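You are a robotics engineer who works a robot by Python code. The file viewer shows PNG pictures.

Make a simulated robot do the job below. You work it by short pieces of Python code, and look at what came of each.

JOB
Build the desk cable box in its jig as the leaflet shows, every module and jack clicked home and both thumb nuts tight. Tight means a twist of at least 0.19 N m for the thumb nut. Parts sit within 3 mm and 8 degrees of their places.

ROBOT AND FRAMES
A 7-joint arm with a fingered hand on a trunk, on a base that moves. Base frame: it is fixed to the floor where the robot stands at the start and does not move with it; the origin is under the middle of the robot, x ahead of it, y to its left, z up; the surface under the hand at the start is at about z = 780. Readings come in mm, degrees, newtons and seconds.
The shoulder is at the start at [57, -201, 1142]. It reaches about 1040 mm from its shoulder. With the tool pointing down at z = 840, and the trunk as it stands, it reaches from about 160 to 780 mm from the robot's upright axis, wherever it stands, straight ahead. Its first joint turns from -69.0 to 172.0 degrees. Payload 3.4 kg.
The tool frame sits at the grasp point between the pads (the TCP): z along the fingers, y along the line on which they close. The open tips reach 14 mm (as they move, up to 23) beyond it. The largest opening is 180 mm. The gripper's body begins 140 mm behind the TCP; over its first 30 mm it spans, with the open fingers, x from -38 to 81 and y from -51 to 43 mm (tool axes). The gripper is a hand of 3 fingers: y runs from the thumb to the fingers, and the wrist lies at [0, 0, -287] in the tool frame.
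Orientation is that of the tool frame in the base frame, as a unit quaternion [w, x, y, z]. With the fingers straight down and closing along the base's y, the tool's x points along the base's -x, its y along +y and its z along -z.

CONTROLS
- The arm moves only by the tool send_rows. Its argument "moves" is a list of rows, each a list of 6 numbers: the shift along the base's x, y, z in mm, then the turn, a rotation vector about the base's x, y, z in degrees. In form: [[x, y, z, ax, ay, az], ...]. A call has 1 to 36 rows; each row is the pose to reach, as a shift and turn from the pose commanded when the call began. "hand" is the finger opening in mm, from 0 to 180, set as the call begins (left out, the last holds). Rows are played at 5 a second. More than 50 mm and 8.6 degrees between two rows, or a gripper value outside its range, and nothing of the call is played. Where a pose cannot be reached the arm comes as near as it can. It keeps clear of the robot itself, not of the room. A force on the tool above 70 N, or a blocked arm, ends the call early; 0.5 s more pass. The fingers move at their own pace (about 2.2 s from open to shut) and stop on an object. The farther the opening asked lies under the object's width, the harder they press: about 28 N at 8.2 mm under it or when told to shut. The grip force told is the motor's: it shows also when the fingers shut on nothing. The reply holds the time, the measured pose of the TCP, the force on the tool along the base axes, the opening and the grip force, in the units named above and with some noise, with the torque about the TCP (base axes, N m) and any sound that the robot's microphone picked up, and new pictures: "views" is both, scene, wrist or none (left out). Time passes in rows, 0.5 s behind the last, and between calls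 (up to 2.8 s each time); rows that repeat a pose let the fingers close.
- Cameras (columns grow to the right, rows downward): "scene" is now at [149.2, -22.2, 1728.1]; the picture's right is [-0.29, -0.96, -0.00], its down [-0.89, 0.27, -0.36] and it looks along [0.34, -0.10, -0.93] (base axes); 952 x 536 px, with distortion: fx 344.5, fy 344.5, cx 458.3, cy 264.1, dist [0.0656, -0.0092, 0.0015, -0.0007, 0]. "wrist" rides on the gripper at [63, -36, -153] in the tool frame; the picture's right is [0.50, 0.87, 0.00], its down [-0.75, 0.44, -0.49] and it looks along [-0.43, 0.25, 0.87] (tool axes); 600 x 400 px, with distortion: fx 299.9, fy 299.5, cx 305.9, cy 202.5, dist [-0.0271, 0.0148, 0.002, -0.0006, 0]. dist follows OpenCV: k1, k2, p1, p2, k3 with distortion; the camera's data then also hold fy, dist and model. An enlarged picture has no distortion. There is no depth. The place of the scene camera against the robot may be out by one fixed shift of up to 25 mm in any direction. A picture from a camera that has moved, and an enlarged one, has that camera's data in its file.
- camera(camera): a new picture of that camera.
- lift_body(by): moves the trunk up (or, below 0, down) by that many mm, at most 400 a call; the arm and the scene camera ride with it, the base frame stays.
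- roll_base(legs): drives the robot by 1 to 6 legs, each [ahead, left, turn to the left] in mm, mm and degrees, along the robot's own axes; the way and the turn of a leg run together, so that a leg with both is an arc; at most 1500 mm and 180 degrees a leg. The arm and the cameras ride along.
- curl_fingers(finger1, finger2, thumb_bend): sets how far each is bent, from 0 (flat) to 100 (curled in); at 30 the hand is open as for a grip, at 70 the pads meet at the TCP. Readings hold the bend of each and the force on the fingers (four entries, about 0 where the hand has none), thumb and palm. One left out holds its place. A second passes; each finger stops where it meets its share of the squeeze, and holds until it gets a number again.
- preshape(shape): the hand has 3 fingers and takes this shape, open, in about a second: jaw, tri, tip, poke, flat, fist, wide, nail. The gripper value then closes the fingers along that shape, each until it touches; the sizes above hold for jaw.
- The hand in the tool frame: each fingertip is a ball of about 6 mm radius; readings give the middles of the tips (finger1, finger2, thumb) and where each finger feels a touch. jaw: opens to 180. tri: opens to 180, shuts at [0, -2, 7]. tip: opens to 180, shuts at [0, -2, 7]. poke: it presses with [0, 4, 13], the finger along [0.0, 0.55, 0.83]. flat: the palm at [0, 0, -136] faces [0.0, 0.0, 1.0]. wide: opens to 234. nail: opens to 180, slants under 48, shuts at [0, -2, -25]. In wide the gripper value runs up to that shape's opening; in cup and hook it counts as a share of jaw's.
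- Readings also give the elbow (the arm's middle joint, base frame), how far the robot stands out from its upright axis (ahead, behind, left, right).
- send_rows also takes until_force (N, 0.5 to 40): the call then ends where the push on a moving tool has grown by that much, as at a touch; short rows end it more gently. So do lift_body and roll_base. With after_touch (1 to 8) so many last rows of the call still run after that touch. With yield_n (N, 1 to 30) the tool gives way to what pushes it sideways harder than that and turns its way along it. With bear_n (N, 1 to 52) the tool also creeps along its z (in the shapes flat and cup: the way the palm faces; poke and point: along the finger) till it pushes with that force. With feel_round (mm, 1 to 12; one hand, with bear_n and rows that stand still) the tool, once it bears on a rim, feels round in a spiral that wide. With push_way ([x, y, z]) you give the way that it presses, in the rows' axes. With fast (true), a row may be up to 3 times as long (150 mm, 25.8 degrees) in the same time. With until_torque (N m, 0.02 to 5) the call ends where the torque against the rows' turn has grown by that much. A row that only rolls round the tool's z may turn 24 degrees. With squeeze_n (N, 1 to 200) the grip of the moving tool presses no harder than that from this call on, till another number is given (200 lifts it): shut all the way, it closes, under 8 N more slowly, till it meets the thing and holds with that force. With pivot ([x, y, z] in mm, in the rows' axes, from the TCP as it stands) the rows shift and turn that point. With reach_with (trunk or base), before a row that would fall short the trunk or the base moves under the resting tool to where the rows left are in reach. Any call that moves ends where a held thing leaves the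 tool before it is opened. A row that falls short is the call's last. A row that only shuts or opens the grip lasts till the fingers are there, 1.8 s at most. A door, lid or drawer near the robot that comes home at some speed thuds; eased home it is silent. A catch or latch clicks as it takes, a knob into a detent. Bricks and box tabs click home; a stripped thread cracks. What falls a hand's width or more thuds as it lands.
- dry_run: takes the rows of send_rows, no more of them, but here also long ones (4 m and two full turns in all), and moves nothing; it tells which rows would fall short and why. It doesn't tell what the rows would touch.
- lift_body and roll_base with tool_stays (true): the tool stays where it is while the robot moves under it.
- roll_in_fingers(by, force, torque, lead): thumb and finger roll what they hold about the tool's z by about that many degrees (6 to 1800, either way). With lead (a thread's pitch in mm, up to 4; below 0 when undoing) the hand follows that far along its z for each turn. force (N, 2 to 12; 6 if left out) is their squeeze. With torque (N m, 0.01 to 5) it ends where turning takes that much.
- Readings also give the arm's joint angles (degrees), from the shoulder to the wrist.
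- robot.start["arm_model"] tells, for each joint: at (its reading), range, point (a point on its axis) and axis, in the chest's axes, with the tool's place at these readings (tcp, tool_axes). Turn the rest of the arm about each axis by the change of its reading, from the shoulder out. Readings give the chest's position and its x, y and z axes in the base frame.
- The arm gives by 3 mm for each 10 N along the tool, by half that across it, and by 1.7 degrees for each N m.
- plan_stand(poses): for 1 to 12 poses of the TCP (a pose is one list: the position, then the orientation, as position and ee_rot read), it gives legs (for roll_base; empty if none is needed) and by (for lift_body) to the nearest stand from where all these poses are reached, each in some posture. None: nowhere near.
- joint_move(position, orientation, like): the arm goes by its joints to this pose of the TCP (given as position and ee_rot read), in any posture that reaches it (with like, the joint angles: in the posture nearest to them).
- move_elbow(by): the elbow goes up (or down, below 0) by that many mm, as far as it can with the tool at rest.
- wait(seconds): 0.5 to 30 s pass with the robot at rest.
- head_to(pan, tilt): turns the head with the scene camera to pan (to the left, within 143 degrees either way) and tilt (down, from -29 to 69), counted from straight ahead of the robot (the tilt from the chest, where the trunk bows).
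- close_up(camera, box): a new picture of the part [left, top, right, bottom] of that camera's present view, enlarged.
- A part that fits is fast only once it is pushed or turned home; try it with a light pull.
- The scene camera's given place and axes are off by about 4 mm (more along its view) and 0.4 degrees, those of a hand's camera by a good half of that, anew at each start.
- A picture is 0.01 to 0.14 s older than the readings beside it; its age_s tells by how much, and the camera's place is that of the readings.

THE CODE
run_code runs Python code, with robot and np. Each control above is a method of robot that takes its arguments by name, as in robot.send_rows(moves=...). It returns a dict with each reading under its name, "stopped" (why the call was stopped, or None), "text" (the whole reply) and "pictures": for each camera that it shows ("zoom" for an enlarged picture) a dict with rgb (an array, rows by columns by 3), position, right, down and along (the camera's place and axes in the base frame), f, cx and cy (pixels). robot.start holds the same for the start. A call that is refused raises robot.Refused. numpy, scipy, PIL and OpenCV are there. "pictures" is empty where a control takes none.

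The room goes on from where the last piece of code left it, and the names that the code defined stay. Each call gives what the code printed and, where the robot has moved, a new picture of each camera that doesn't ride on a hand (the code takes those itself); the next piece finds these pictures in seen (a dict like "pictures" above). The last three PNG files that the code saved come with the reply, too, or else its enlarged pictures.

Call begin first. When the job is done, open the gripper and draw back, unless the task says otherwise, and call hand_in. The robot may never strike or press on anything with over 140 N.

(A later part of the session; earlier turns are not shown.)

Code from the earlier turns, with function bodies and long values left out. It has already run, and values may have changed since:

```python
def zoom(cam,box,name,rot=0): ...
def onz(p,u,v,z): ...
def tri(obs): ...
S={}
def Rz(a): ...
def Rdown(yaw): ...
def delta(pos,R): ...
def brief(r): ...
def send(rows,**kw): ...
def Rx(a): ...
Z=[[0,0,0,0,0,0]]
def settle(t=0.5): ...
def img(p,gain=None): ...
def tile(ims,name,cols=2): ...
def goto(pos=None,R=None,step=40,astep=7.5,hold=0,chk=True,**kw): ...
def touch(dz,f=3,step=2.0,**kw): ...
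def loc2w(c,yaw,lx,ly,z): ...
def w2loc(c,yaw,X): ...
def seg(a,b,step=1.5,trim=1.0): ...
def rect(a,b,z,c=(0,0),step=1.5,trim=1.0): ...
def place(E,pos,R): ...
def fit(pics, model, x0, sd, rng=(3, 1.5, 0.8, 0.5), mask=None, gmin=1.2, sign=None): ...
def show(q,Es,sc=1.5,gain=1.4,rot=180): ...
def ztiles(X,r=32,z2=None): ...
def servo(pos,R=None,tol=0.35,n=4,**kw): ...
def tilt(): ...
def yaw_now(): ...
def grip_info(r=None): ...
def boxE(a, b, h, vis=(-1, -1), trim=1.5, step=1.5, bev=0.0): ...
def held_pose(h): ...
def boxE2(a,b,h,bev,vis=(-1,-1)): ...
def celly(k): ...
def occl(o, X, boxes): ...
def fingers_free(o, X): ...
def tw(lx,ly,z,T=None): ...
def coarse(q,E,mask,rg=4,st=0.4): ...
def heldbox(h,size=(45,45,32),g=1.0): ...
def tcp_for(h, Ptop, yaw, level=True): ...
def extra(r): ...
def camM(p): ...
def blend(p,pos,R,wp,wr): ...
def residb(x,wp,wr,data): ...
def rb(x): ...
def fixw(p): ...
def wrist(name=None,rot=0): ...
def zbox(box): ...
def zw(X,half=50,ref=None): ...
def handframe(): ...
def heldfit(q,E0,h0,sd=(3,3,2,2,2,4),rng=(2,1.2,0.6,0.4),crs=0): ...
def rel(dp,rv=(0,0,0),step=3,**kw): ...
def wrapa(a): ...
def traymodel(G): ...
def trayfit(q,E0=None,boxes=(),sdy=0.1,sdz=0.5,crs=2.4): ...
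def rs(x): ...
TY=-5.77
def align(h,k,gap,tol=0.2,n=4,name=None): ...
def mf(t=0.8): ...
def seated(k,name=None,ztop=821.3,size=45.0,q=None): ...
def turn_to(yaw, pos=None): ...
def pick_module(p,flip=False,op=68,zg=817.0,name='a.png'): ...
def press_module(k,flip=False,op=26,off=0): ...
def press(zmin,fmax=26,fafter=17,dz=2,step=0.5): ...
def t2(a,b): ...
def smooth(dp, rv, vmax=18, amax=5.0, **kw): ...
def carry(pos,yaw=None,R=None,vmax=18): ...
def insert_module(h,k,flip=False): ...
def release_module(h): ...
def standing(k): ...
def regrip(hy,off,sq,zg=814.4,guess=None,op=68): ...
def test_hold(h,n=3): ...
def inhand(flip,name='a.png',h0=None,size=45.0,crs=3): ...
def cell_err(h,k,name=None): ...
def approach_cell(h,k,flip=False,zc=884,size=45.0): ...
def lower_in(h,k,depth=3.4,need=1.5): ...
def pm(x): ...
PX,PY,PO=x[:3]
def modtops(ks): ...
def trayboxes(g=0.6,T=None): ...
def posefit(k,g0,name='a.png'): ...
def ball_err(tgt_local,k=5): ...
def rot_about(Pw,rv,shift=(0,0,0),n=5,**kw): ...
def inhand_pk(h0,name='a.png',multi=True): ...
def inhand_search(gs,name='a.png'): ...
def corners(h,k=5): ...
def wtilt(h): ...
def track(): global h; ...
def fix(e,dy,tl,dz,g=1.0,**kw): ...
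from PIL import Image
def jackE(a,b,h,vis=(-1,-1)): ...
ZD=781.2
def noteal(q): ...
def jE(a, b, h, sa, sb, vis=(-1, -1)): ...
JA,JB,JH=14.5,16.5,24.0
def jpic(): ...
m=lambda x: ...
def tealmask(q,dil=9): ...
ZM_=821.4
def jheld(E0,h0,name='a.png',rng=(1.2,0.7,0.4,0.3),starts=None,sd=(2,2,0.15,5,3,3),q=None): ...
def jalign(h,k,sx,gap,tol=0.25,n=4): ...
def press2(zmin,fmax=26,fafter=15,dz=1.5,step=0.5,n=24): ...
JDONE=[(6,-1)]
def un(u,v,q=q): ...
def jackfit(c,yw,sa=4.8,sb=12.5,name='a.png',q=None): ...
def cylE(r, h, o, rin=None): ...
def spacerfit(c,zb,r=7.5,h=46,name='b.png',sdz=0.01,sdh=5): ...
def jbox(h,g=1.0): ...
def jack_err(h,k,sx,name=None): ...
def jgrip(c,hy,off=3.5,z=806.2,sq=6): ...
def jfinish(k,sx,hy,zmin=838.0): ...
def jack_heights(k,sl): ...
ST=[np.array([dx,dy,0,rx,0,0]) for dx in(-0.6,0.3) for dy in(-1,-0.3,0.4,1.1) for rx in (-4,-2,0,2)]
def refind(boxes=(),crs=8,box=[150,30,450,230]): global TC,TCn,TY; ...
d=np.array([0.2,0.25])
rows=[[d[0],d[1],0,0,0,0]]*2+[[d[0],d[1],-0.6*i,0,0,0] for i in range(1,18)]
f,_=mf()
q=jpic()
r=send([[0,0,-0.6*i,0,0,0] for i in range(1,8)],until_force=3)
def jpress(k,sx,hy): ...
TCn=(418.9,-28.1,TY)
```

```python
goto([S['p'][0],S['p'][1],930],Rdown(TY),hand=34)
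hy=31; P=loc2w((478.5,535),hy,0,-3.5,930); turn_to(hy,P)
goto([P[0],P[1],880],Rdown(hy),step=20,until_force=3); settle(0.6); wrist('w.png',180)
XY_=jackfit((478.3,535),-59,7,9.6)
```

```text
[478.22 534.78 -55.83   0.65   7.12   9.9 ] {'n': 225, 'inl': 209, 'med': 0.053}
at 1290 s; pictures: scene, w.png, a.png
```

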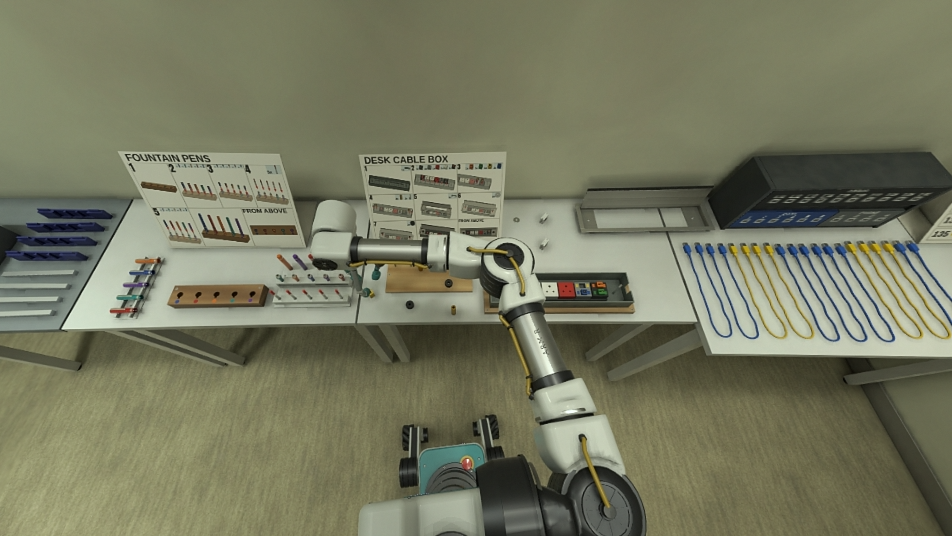

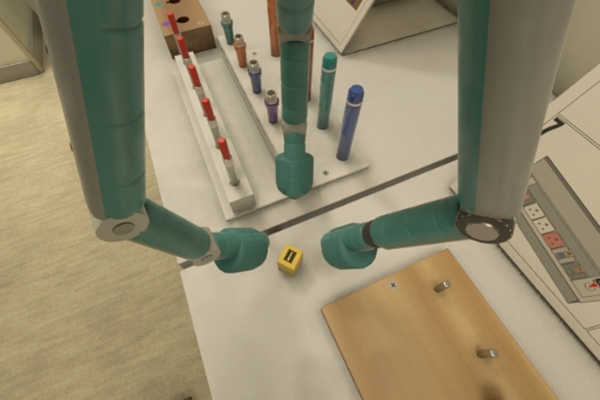

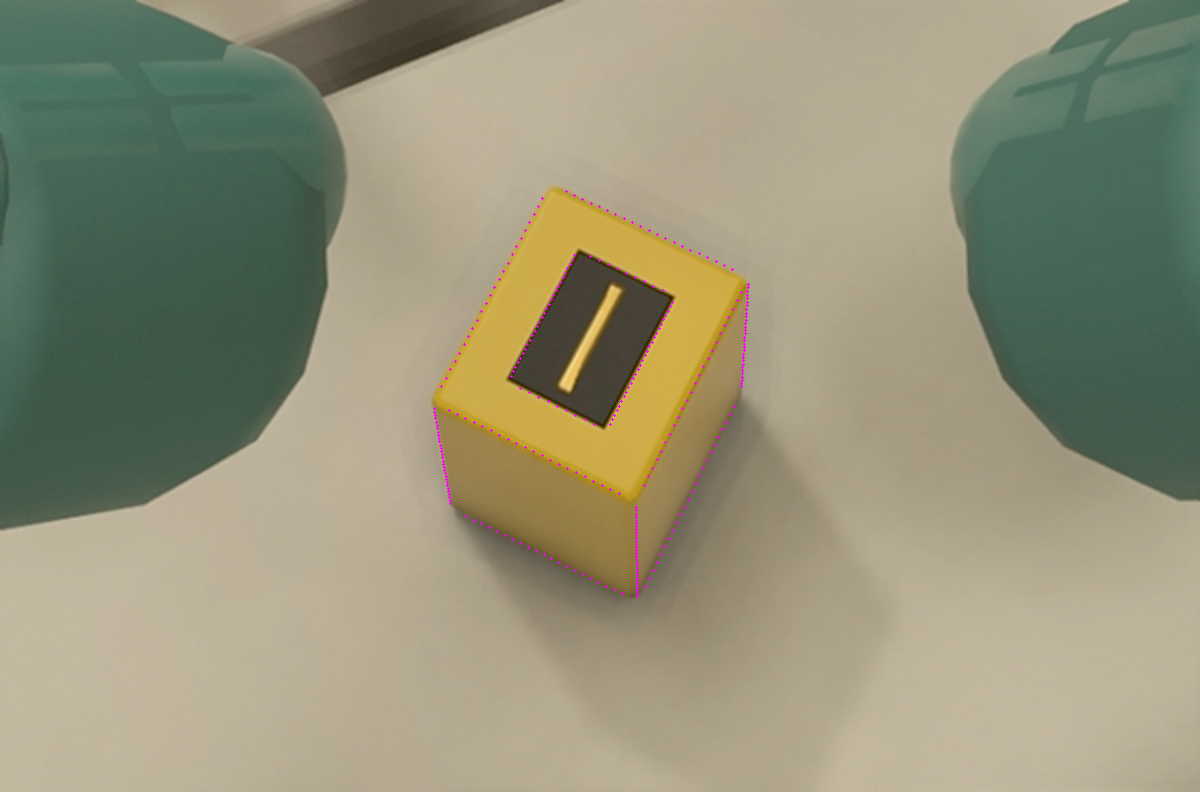

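```python
goto([S['p'][0],S['p'][1],850],Rdown(34),step=12,until_force=2.5)
jgrip([478.4,534.8],34.0,off=4.0,z=806.0)
JD=[JB,JA]; EJ=jE(JB,JA,JH,9.7,7.0); hz=ZD+JH-S['p'][2]+0.7
smooth([0,0,15],[0,0,0],6); print(grip_info())
h,q=jheld(EJ,[0,4.5,hz,0,0,0],starts=ST,rng=(0.8,0.5,0.3))
```

```text
t=1303.8 pos=[480.4 531.9 807.1] F=[-0.4, -0.9, -0.2] T=[0.04, -0.03, -0.02] w=34.1 g=0.1 stop=None
w=12.2 g=5.9 ff=[5.4, 5.6, 0.1, 0.1] tips=[[13.6, 6.9, 7.0], [-11.6, 6.2, 6.1], [0.5, -8.9, 7.2]] touch=[[9.0, 7.9, 7.2], [-7.9, 6.1, 6.8], [0.6, -4.3, 7.7]] F=[0.05, -0.15, -0.07]
w=12.3 g=5.8 ff=[6.2, 5.9, 0.1, 0.0] tips=[[13.6, 6.9, 7.0], [-11.6, 6.2, 6.1], [0.5, -8.9, 7.2]] touch=[[8.5, 6.9, 6.9], [-8.2, 6.4, 6.6], [0.3, -4.9, 6.9]] F=[-0.6, -0.2, -0.5]
held [-0.83  2.85 -1.07 -1.17 -0.27 -0.27] {'n': 175, 'inl': 175, 'med': 0.058}
at 1310 s; pictures: scene, a.png
```

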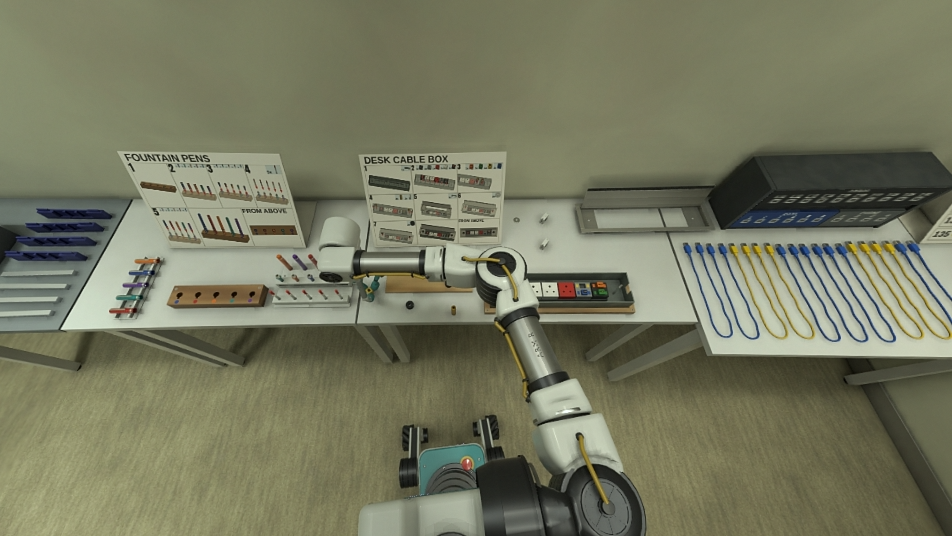

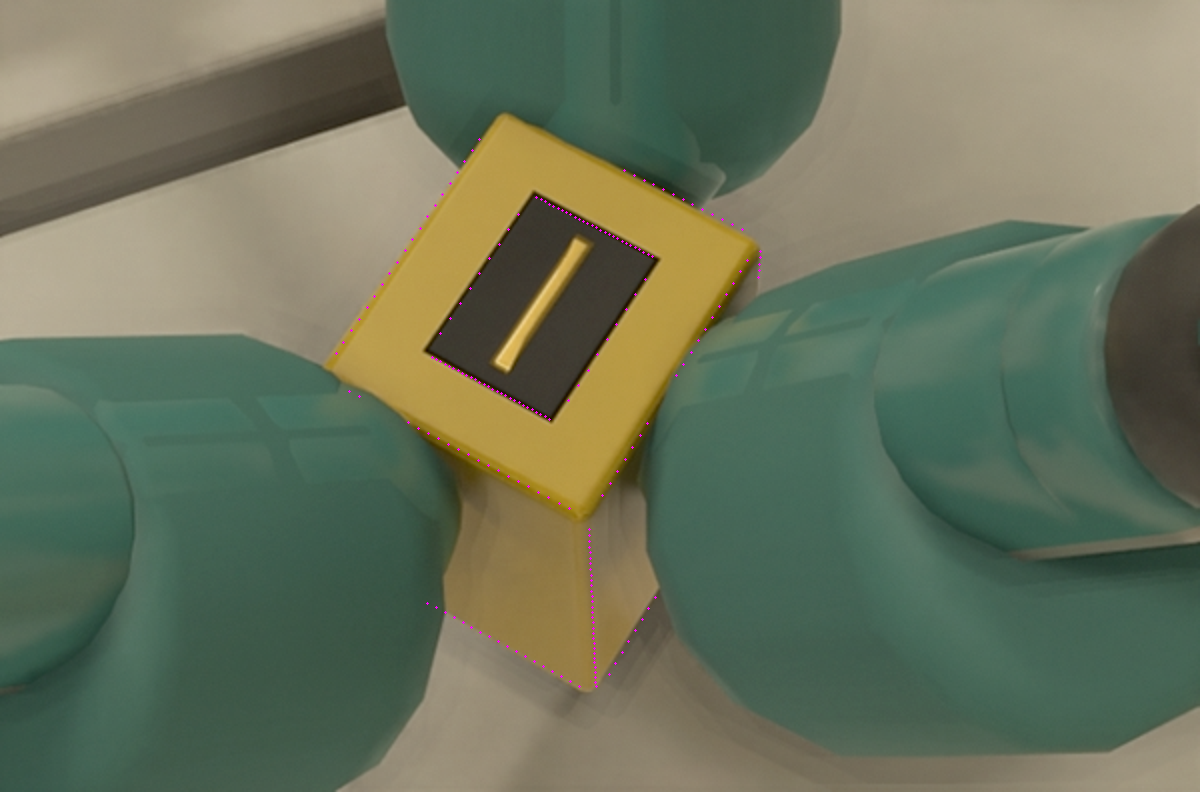

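```python
h[3]=-0.8
P,R=tcp_for(h,tw(PO,celly(5),897,TCn),TY+90)
carry([S['p'][0],S['p'][1],900],vmax=12); carry(P,TY+90,R); print(grip_info())
P,R=tcp_for(h,tw(PO,celly(5),ZM_+JH+14,TCn),TY+90); smooth(*delta(P,R),8,until_force=3)
h,q=jheld(EJ,h,None,rng=(0.8,0.5,0.3))
jalign(h,5,1,2.5,tol=0.3)
h,q=jheld(EJ,h,'b.png',rng=(0.8,0.5,0.3)); jack_err(h,5,1,'a.png'); print(S['bp'],S['p'])
```

```text
w=14.2 g=6.1 ff=[6.4, 6.5, 0.0, 0.1] tips=[[12.9, 8.1, 7.1], [-11.6, 6.2, 6.1], [0.2, -8.9, 5.8]] touch=[[9.0, 7.6, 7.2], [-7.4, 5.9, 7.0], [0.7, -3.3, 5.8]] F=[0.3, -0.2, -0.6]
held [-1.42  2.93  0.72 -2.53 -0.6   0.07] {'n': 158, 'inl': 154, 'med': 0.042}
err [-0.11  1.  ] dyaw -0.72 tilt [-0.31  1.84] gap 17.2 tray [419.18 -28.04  -5.94  -0.3 ] 227 381
err [-0.72  1.19] dyaw 0.18 tilt [-0.19 -0.17] gap 2.7 tray [418.55 -27.24  -5.91  -1.04] 206 329
err [-0.42 -0.3 ] dyaw 0.17 tilt [-0.13 -0.19] gap 2.9 tray [418.58 -27.16  -5.91  -0.38] 210 337
err [ 0.32 -0.29] dyaw 0.16 tilt [-0.07 -0.08] gap 2.8 tray [418.81 -28.43  -6.03  -0.94] 204 330
err [ 0.24 -0.42] dyaw 0.15 tilt [-0.1  -0.16] gap 3.1 tray [418.72 -28.45  -6.01  -0.85] 204 335
held [-1.55  2.73  0.71 -2.7  -0.17  0.28] {'n': 174, 'inl': 172, 'med': 0.037}
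err [-0.01 -0.02] dyaw -0.06 tilt [ 0.35 -0.04] gap 3.2 tray [418.69 -28.48  -6.    -0.81] 203 330
[ 425.31 -101.38  846.9 ] [ 425.3 -101.2  847. ]
at 1337 s; pictures: scene, b.png, a.png
```

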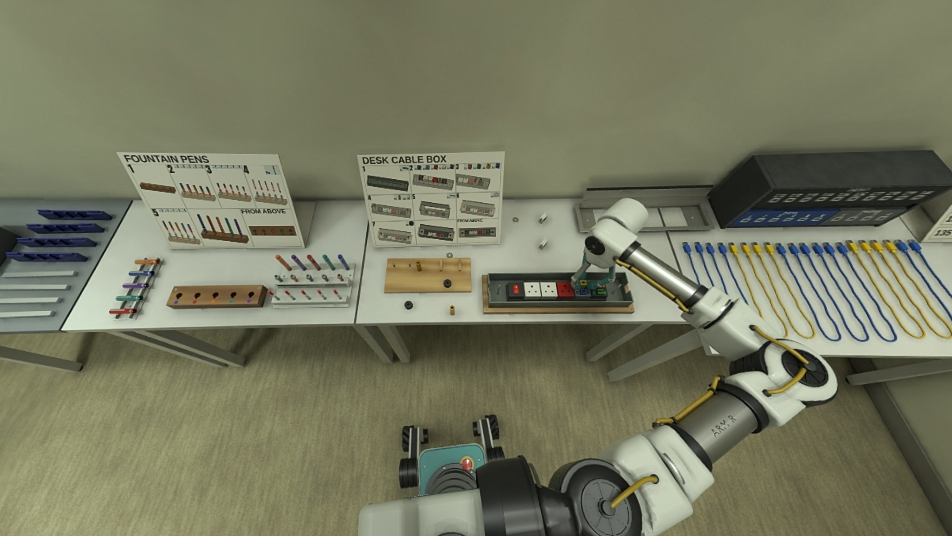

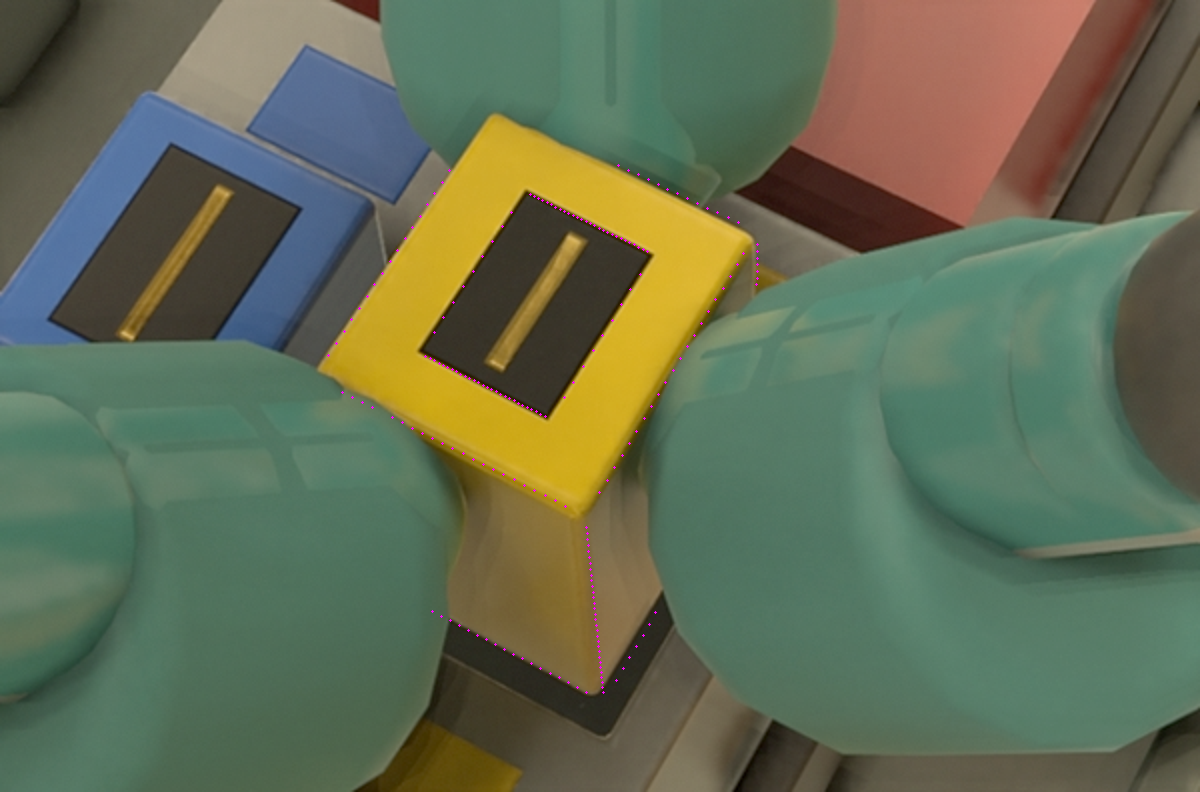

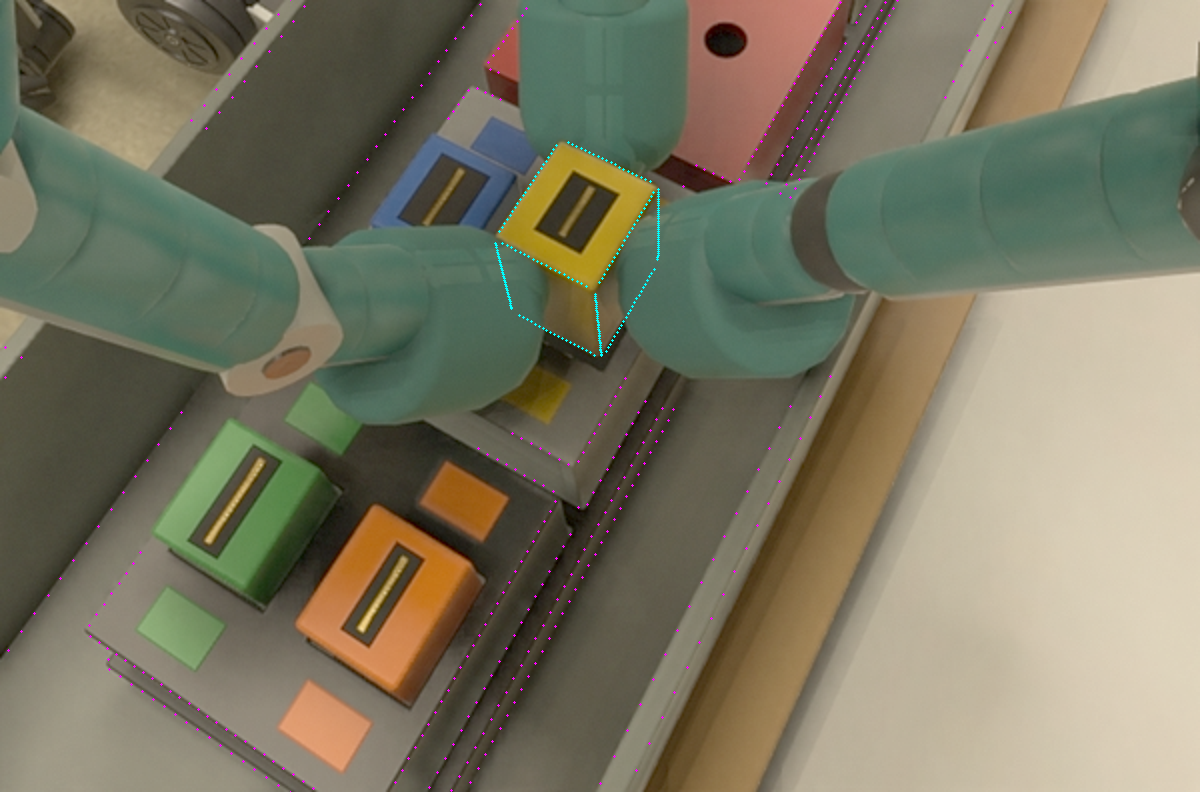

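```python
d=np.array([0.35,-0.6])
rows=[[d[0],d[1],0,0,0,0]]*2+[[d[0],d[1],-0.6*i,0,0,0] for i in range(1,16)]
r=send(rows,until_force=3); extra(r); print(brief(r))
f,_=mf(); print(f,grip_info())
q=jpic(); img(q,1.5).rotate(180).resize((1200,792),Image.BICUBIC).save('b.png')
if S['p'][2]<842.3: jfinish(5,1,TY+90,838.5)
```

```text
! stopped in row 15: the force on the tool changed by as much as was asked; the commanded pose now lies on the row's line, as far along as the tool got
t=1340.3 pos=[ 425.5 -100.6  842.5] F=[0.7, -1.7, -0.6] T=[-0.04, -0.02, 0.02] w=14.3 g=6.6 stop=stopped in row 15: the force on the tool changed by as much as was asked; the commanded pose now lies on the row's line, as far along as the tool got
[ 0.68 -0.67 -0.6 ] w=14.3 g=6.0 ff=[6.4, 6.5, 0.0, 0.0] tips=[[13.7, 7.4, 7.1], [-11.9, 4.8, 7.2], [0.8, -9.4, 6.3]] touch=[[8.1, 6.3, 7.0], [-7.5, 5.5, 6.5], [0.2, -5.1, 7.0]] F=[0.68, -0.67, -0.6]
at 1342 s; pictures: scene, b.png
```

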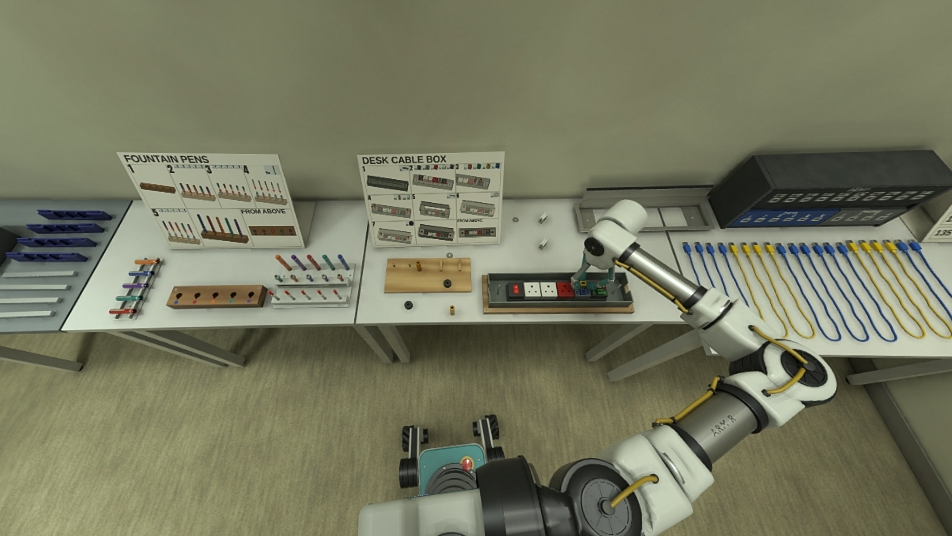

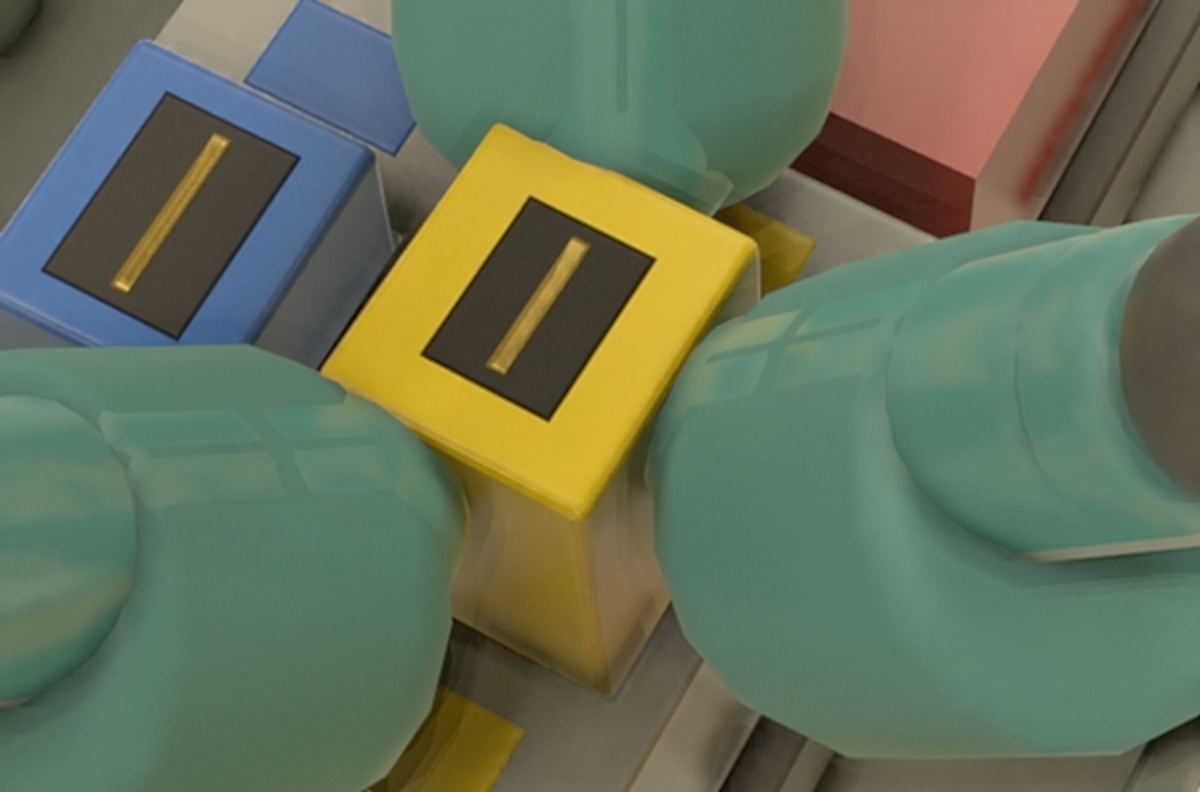

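```python
r=send([[0,0,-0.6*i,0,0,0] for i in range(1,5)],until_force=4); extra(r); print(brief(r))
jfinish(5,1,TY+90,838.5)
```

```text
t=1342.7 pos=[ 424.4 -101.5  842.1] F=[-0.7, -0.1, 3.7] T=[-0.04, -0.01, 0.04] w=15.0 g=5.6 stop=None
  z 838.2 [ 0.23 -0.9   3.3 ] [] 
w=24.5 g=0.1 ff=[0.0, 0.0, 0.1, 0.0] tips=[[16.1, 8.5, 6.7], [-15.4, 9.0, 7.1], [-0.5, -18.0, 7.7]] touch=None F=[0.43, -0.29, 0.51]
at 1349 s; pictures: scene, a.png
```

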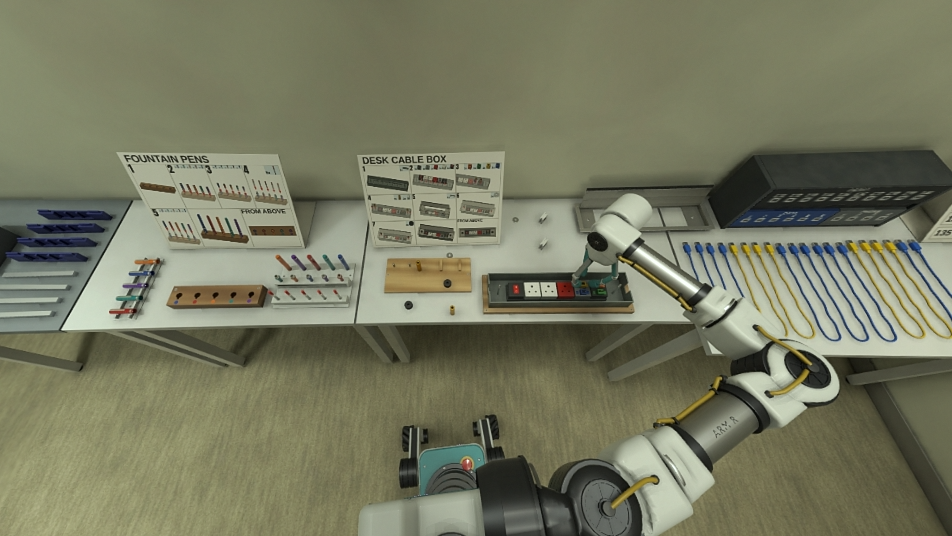

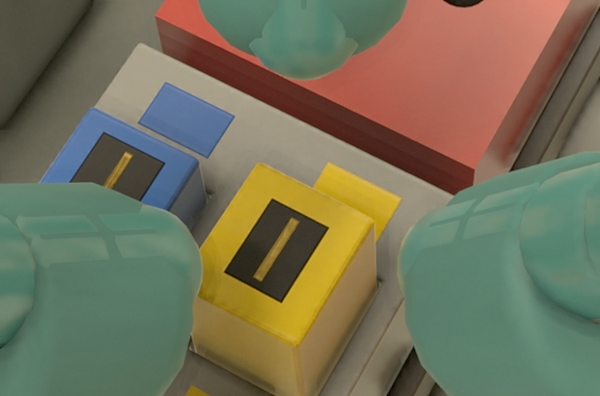

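```python
jpress(5,1,TY+90); JDONE.append((5,1))
c=tw(0,-98,831,TCn)
goto([c[0],c[1],890],Rdown(TY+90),hand=120); settle(0.8)
QA=[ztiles(tw(0,celly(k),826),26) for k in (5,6)]; qa=ztiles(c,50)
turn_to(TY-60,[c[0],c[1],890]); settle(0.8)
QB=[ztiles(tw(0,celly(k),826),26) for k in (5,6)]; qb=ztiles(c,50)
tile([img(qa,1.6).rotate(180),img(qb,1.6).rotate(180)],'a.png')
SL={(6,-1):(4.8,13.9),(6,1):(4.32,11.9),(5,-1):(8.4,11.9),(5,1):(7.0,9.7)}
for (k,sx),(sa,sb) in SL.items():
    qs=[tealmask(QA[k-5]),tealmask(QB[k-5])]
    E0=rect(sa,sb,0,step=0.4,trim=0.5); c=tw(sx*PO,celly(k),0,TCn); m=lambda x: place(E0,c+x[:3],Rz(TY+x[3])); best=None
    for z_ in (830,832,834,836):
      for dx,dy in ((0,0),(0.7,0),(-0.7,0),(0,0.7),(0,-0.7)):
        x,inf=fit(qs,m,np.array([dx,dy,z_,0.]),[3,3,5,3],(1.0,0.5,0.3))
        if best is None or inf['inl']>best[1]['inl']: best=(x,inf)
    print(k,sx,best)
```

```text
w=0.0 g=10.3 ff=[0.0, 0.0, 0.0, 0.1] tips=[[4.6, 2.9, 6.4], [-4.6, 5.2, 8.1], [-0.1, -3.2, 6.5]] touch=None F=[-0.01, 0.24, 0.1]
  ! stopped in row 9: the force on the tool changed by as much as was asked; the commanded pose now lies on the row's line, as far along as the tool got
t=1357.4 pos=[ 423.  -101.1  851.6] F=[0.3, 0.6, 0.9] T=[0.0, -0.04, -0.01] w=0.0 g=10.3 stop=stopped in row 9: the force on the tool changed by as much as was asked; the commanded pose now lies on the row's line, as far along as the tool got
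  z 851.5 [0.27 0.32 3.21] [] 
  z 851.3 [-0.62 -0.58  5.01] [] 
  z 850.7 [-0.66 -0.08  6.65] [] 
  z 850.8 [-0.61 -0.4   8.12] [] 
  z 850.3 [-1.5  -1.03 10.41] [] 
  z 845.5 [-0.71 -1.16  8.15] ['heard: snap'] 
  z 844.8 [-1.27 -1.    8.5 ] [] 
  z 844.6 [-1.13 -1.13 10.31] [] 
  z 844.4 [-1.73 -0.86 12.71] [] 
  z 845.3 [-2.2  -1.53 14.6 ] [] 
True w=0.0 g=9.9 ff=[0.0, 0.0, 0.1, 0.1] tips=[[4.6, 2.9, 6.4], [-4.5, 3.4, 6.0], [-0.1, -3.2, 6.5]] touch=None F=[-2.2, -1.53, 14.6]
6 -1 (array([ -0.05,  -0.38, 831.14,   0.36]), {'n': 171, 'inl': 171, 'med': 0.008})
6 1 (array([ -0.23,  -0.57, 831.29,  -1.22]), {'n': 142, 'inl': 142, 'med': 0.016})
5 -1 (array([  0.03,  -0.5 , 830.87,   0.08]), {'n': 164, 'inl': 164, 'med': 0.01})
5 1 (array([  0.03,   0.41, 830.9 ,  -0.53]), {'n': 134, 'inl': 134, 'med': 0.075})
at 1380 s; pictures: scene, b.png, a.png
```

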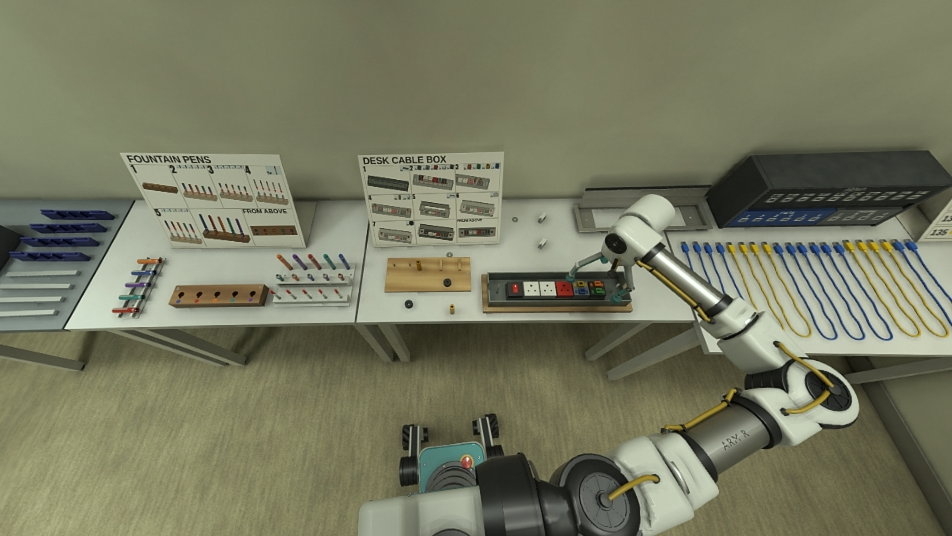

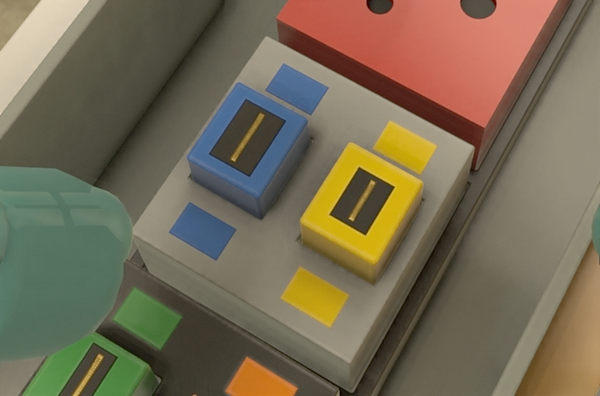

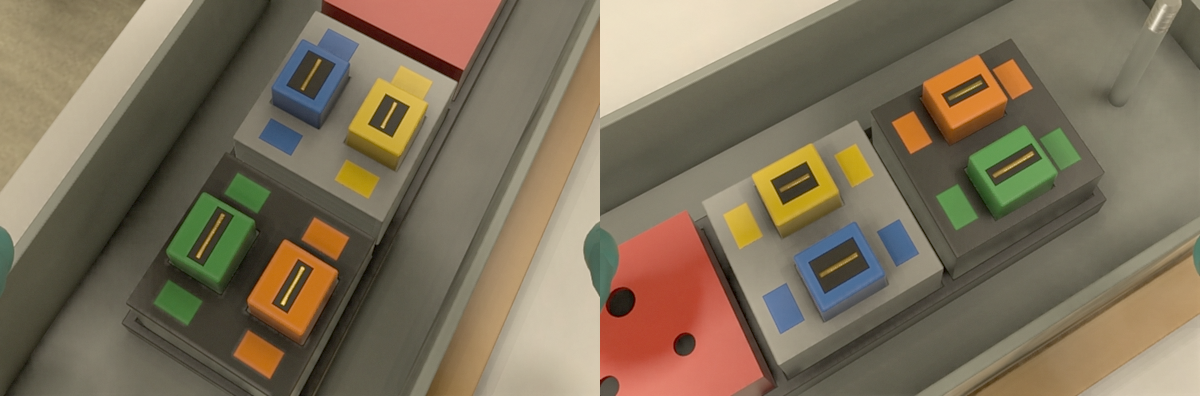

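```python
c=tw(0,-185,835,TCn)
goto([c[0],c[1],895],Rdown(TY-60)); settle(0.8)
RA=[ztiles(tw(0,-172,790,TCn),8,852),ztiles(tw(0,-201,815,TCn),22,840),zbox([170,50,440,230])]
turn_to(TY+70,[c[0],c[1],895]); settle(0.8)
RB=[ztiles(tw(0,-172,790,TCn),8,852),ztiles(tw(0,-201,815,TCn),22,840),zbox([170,50,440,230])]
tile([img(q,1.6).rotate(180) for q in RA+RB],'a.png',3)
z=zoom('scene',[360,190,420,224],'b.png'); z=zoom('scene',[405,190,465,224],'c.png')
```

```text
at 1387 s; pictures: scene, a.png, b.png, c.png
```

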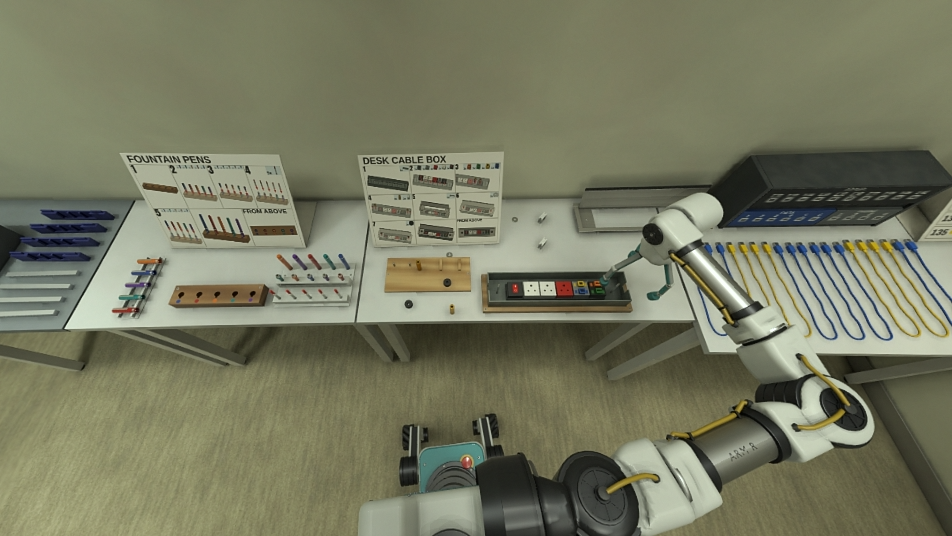

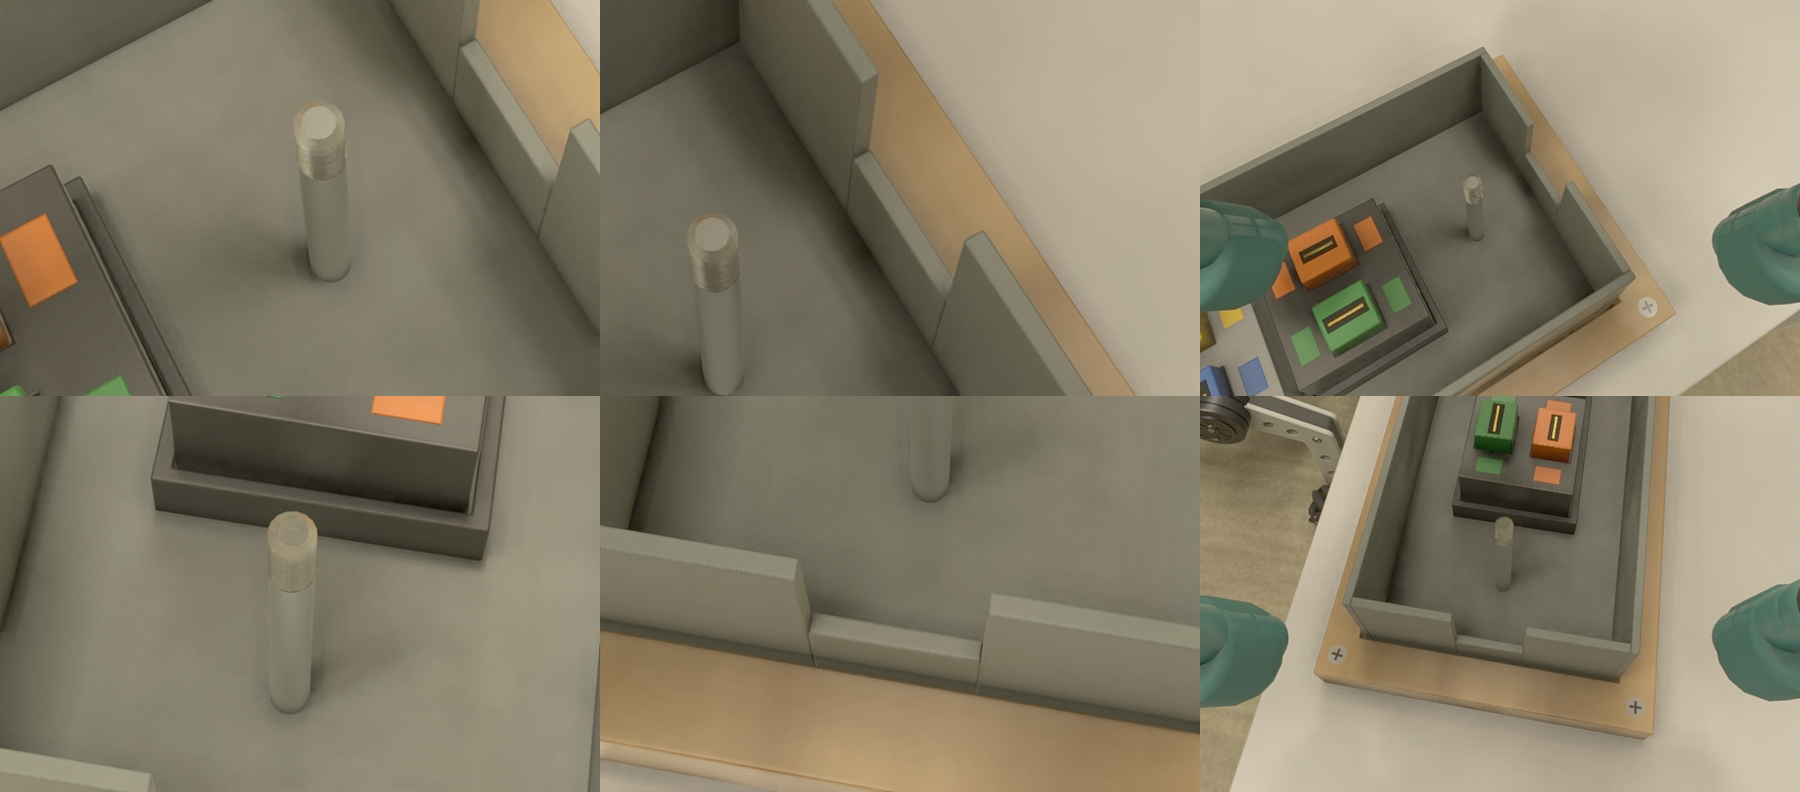

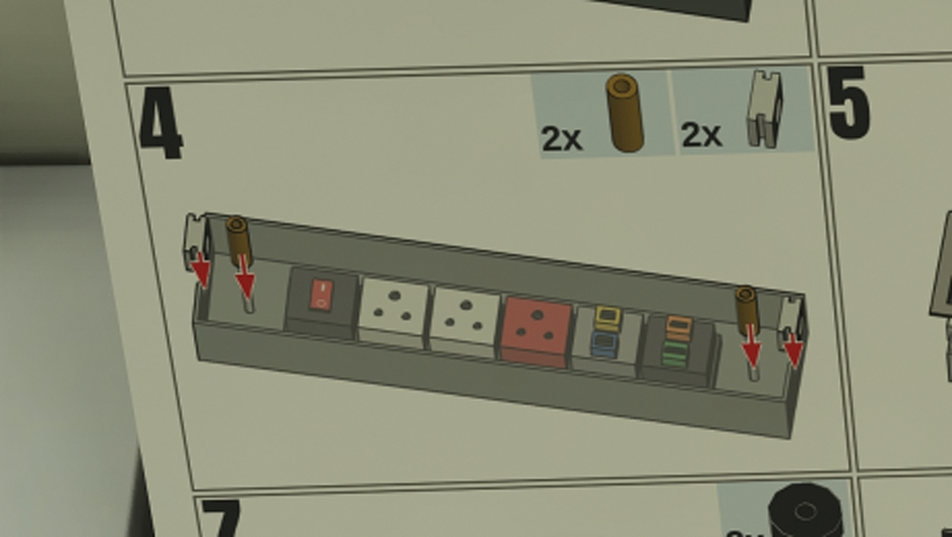

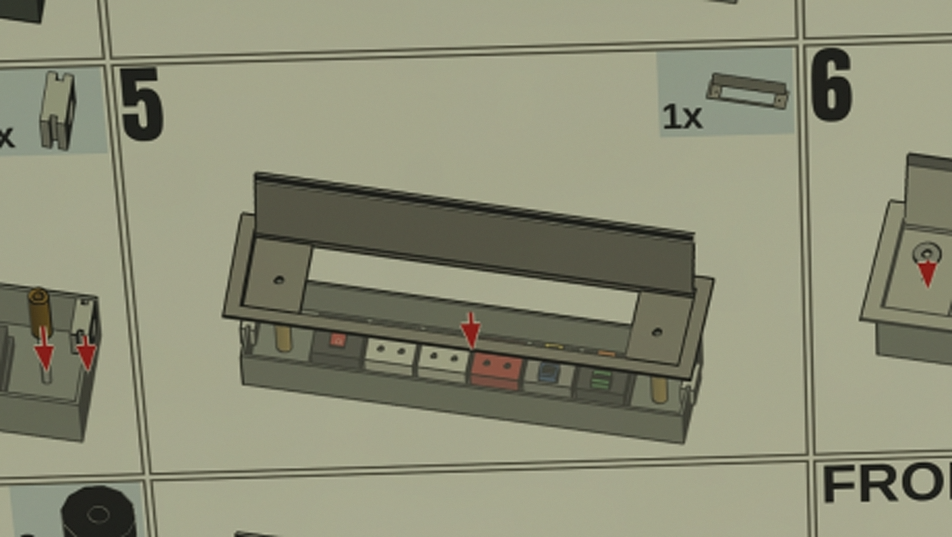

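```python
def T2(qa,a,qb,b):
    X,res=tri([(qa,*un(*a,qa)),(qb,*un(*b,qb))]); return np.round(np.r_[w2loc(TCn,TY,X),X[2]],2),np.round(res,2)
print('stud top',T2(RA[0],(319,122),RB[0],(293,131)))
print('stud bot',T2(RA[0],(330,263),RB[0],(290,298)))
print('far top in',T2(RA[1],(262,82),RB[1],(392,199)),'out',T2(RA[1],(278,73),RB[1],(390,218)))
print('near top in',T2(RA[1],(365,243),RB[1],(198,163)),'out',T2(RA[1],(382,231),RB[1],(195,182)))
print('far bot in',T2(RA[1],(255,163),RB[1],(382,246)),'out',T2(RA[1],(269,152),RB[1],(380,264)))
for Q in (RA,RB):
    bx=[(tw(s_*PO,celly(k_),ZM_),Rz(TY),(9,10,11)) for k_,s_ in JDONE]
def endE(sy,yi,yo,nw,zt,zb,cx=0):
    L=[]
    for y in (yi,yo):
        for s_ in(-1,1): L.append(seg([cx+s_*nw/2,sy*y,zt],[s_*45,sy*y,zt],1.0)[:28]) if False else L.append(np.array([[cx+s_*(nw/2+d),sy*y,zt,1,0,0] for d in np.linspace(1,28,28)]))
        L.append(np.array([[cx+d*(nw/2-1),sy*y,zb,1,0,0] for d in np.linspace(-1,1,20)]))
        for s_ in(-1,1): L.append(np.array([[cx+s_*nw/2,sy*y,zb+1+d*(zt-zb-2),0,0,1] for d in np.linspace(0,1,14)]))
    for s_ in(-1,1): L.append(np.array([[cx+s_*nw/2,sy*(yi+0.5+d*(yo-yi-1)),zt,0,1,0] for d in np.linspace(0,1,5)]))
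    return np.concatenate(L)
```

```text
stud top (array([  -0.52, -174.52,  853.46]), array([0.09, 0.09]))
stud bot (array([  -0.48, -174.51,  792.21]), array([0.13, 0.13]))
far top in (array([  11.58, -202.55,  840.09]), array([0.01, 0.01])) out (array([  11.64, -204.9 ,  840.18]), array([0.04, 0.04]))
near top in (array([ -12.55, -202.23,  840.11]), array([0.08, 0.08])) out (array([ -12.4 , -204.7 ,  840.54]), array([0.1, 0.1]))
far bot in (array([  11.  , -202.28,  814.03]), array([0.22, 0.22])) out (array([  11.17, -204.74,  814.55]), array([0.13, 0.13]))
at 1387 s; pictures: none, as the robot has not moved
```

```python
def trayfitw(q,boxes=(),sdy=0.3,sdz=0.3,crs=3,E0=None):
    global S
    bx=list(boxes)+[(tw(s_*PO,celly(k_),ZM_),Rz(TY),(9,10,11)) for k_,s_ in JDONE]
    return trayfit(q,E0=E0,boxes=bx,sdy=sdy,sdz=sdz,crs=crs)
sv=(S['p'].copy(),S['R'])
ims=[];TT=[]
for Q in (RA,RB):
    q=Q[2]; S['p'],S['R']=q['tp'],q['tR']
    t,info,Et=trayfitw(q); print(t,info,q['tp'],[np.round(x['tp']-q['tp'],2) for x in Q[:2]]); TT.append(t)
    m=lambda x: place(endE(-1,x[0],x[0]+x[1],x[2],837.6,x[3],x[4]),[t[0],t[1],t[3]],Rz(t[2]))
    best=None
    for y0 in (200,201,202,203):
        x,inf=fit(q,m,[y0,2.8,24,811.6,0],[3,0.3,1,2,1],(1,0.6,0.4),gmin=0.8)
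        if best is None or inf['inl']>best[1]['inl']: best=(x,inf)
    print(best); ims.append(show(q,[Et,m(best[0])],2,1.7))
    print('stud top',w2loc(t,t[2],onz(Q[0],*un(*((319,122) if Q is RA else (293,131)),Q[0]),850.6+t[3])),'bot',w2loc(t,t[2],onz(Q[0],*un(*((330,263) if Q is RA else (290,298)),Q[0]),789.3+t[3])))
S['p'],S['R']=sv
ims[0].save('a.png'); ims[1].save('b.png')
```

```text
[418.95 -29.17  -5.63  -1.15] {'n': 316, 'inl': 233, 'med': 0.09} [ 400.75 -211.82  894.29] [array([0., 0., 0.]), array([0., 0., 0.])]
(array([202.34,   2.85,  24.25, 811.59,   0.  ]), {'n': 197, 'inl': 184, 'med': 0.054})
stud top [   0.08 -174.08] bot [  -0.2  -173.97]
[418.44 -27.33  -5.8   -1.28] {'n': 326, 'inl': 166, 'med': 0.217} [ 400.45 -213.41  892.77] [array([0., 0., 0.]), array([0., 0., 0.])]
(array([201.94,   2.74,  24.28, 811.22,  -0.02]), {'n': 209, 'inl': 202, 'med': 0.042})
stud top [  -0.06 -173.4 ] bot [   0.07 -173.79]
at 1387 s; pictures: a.png, b.png
```

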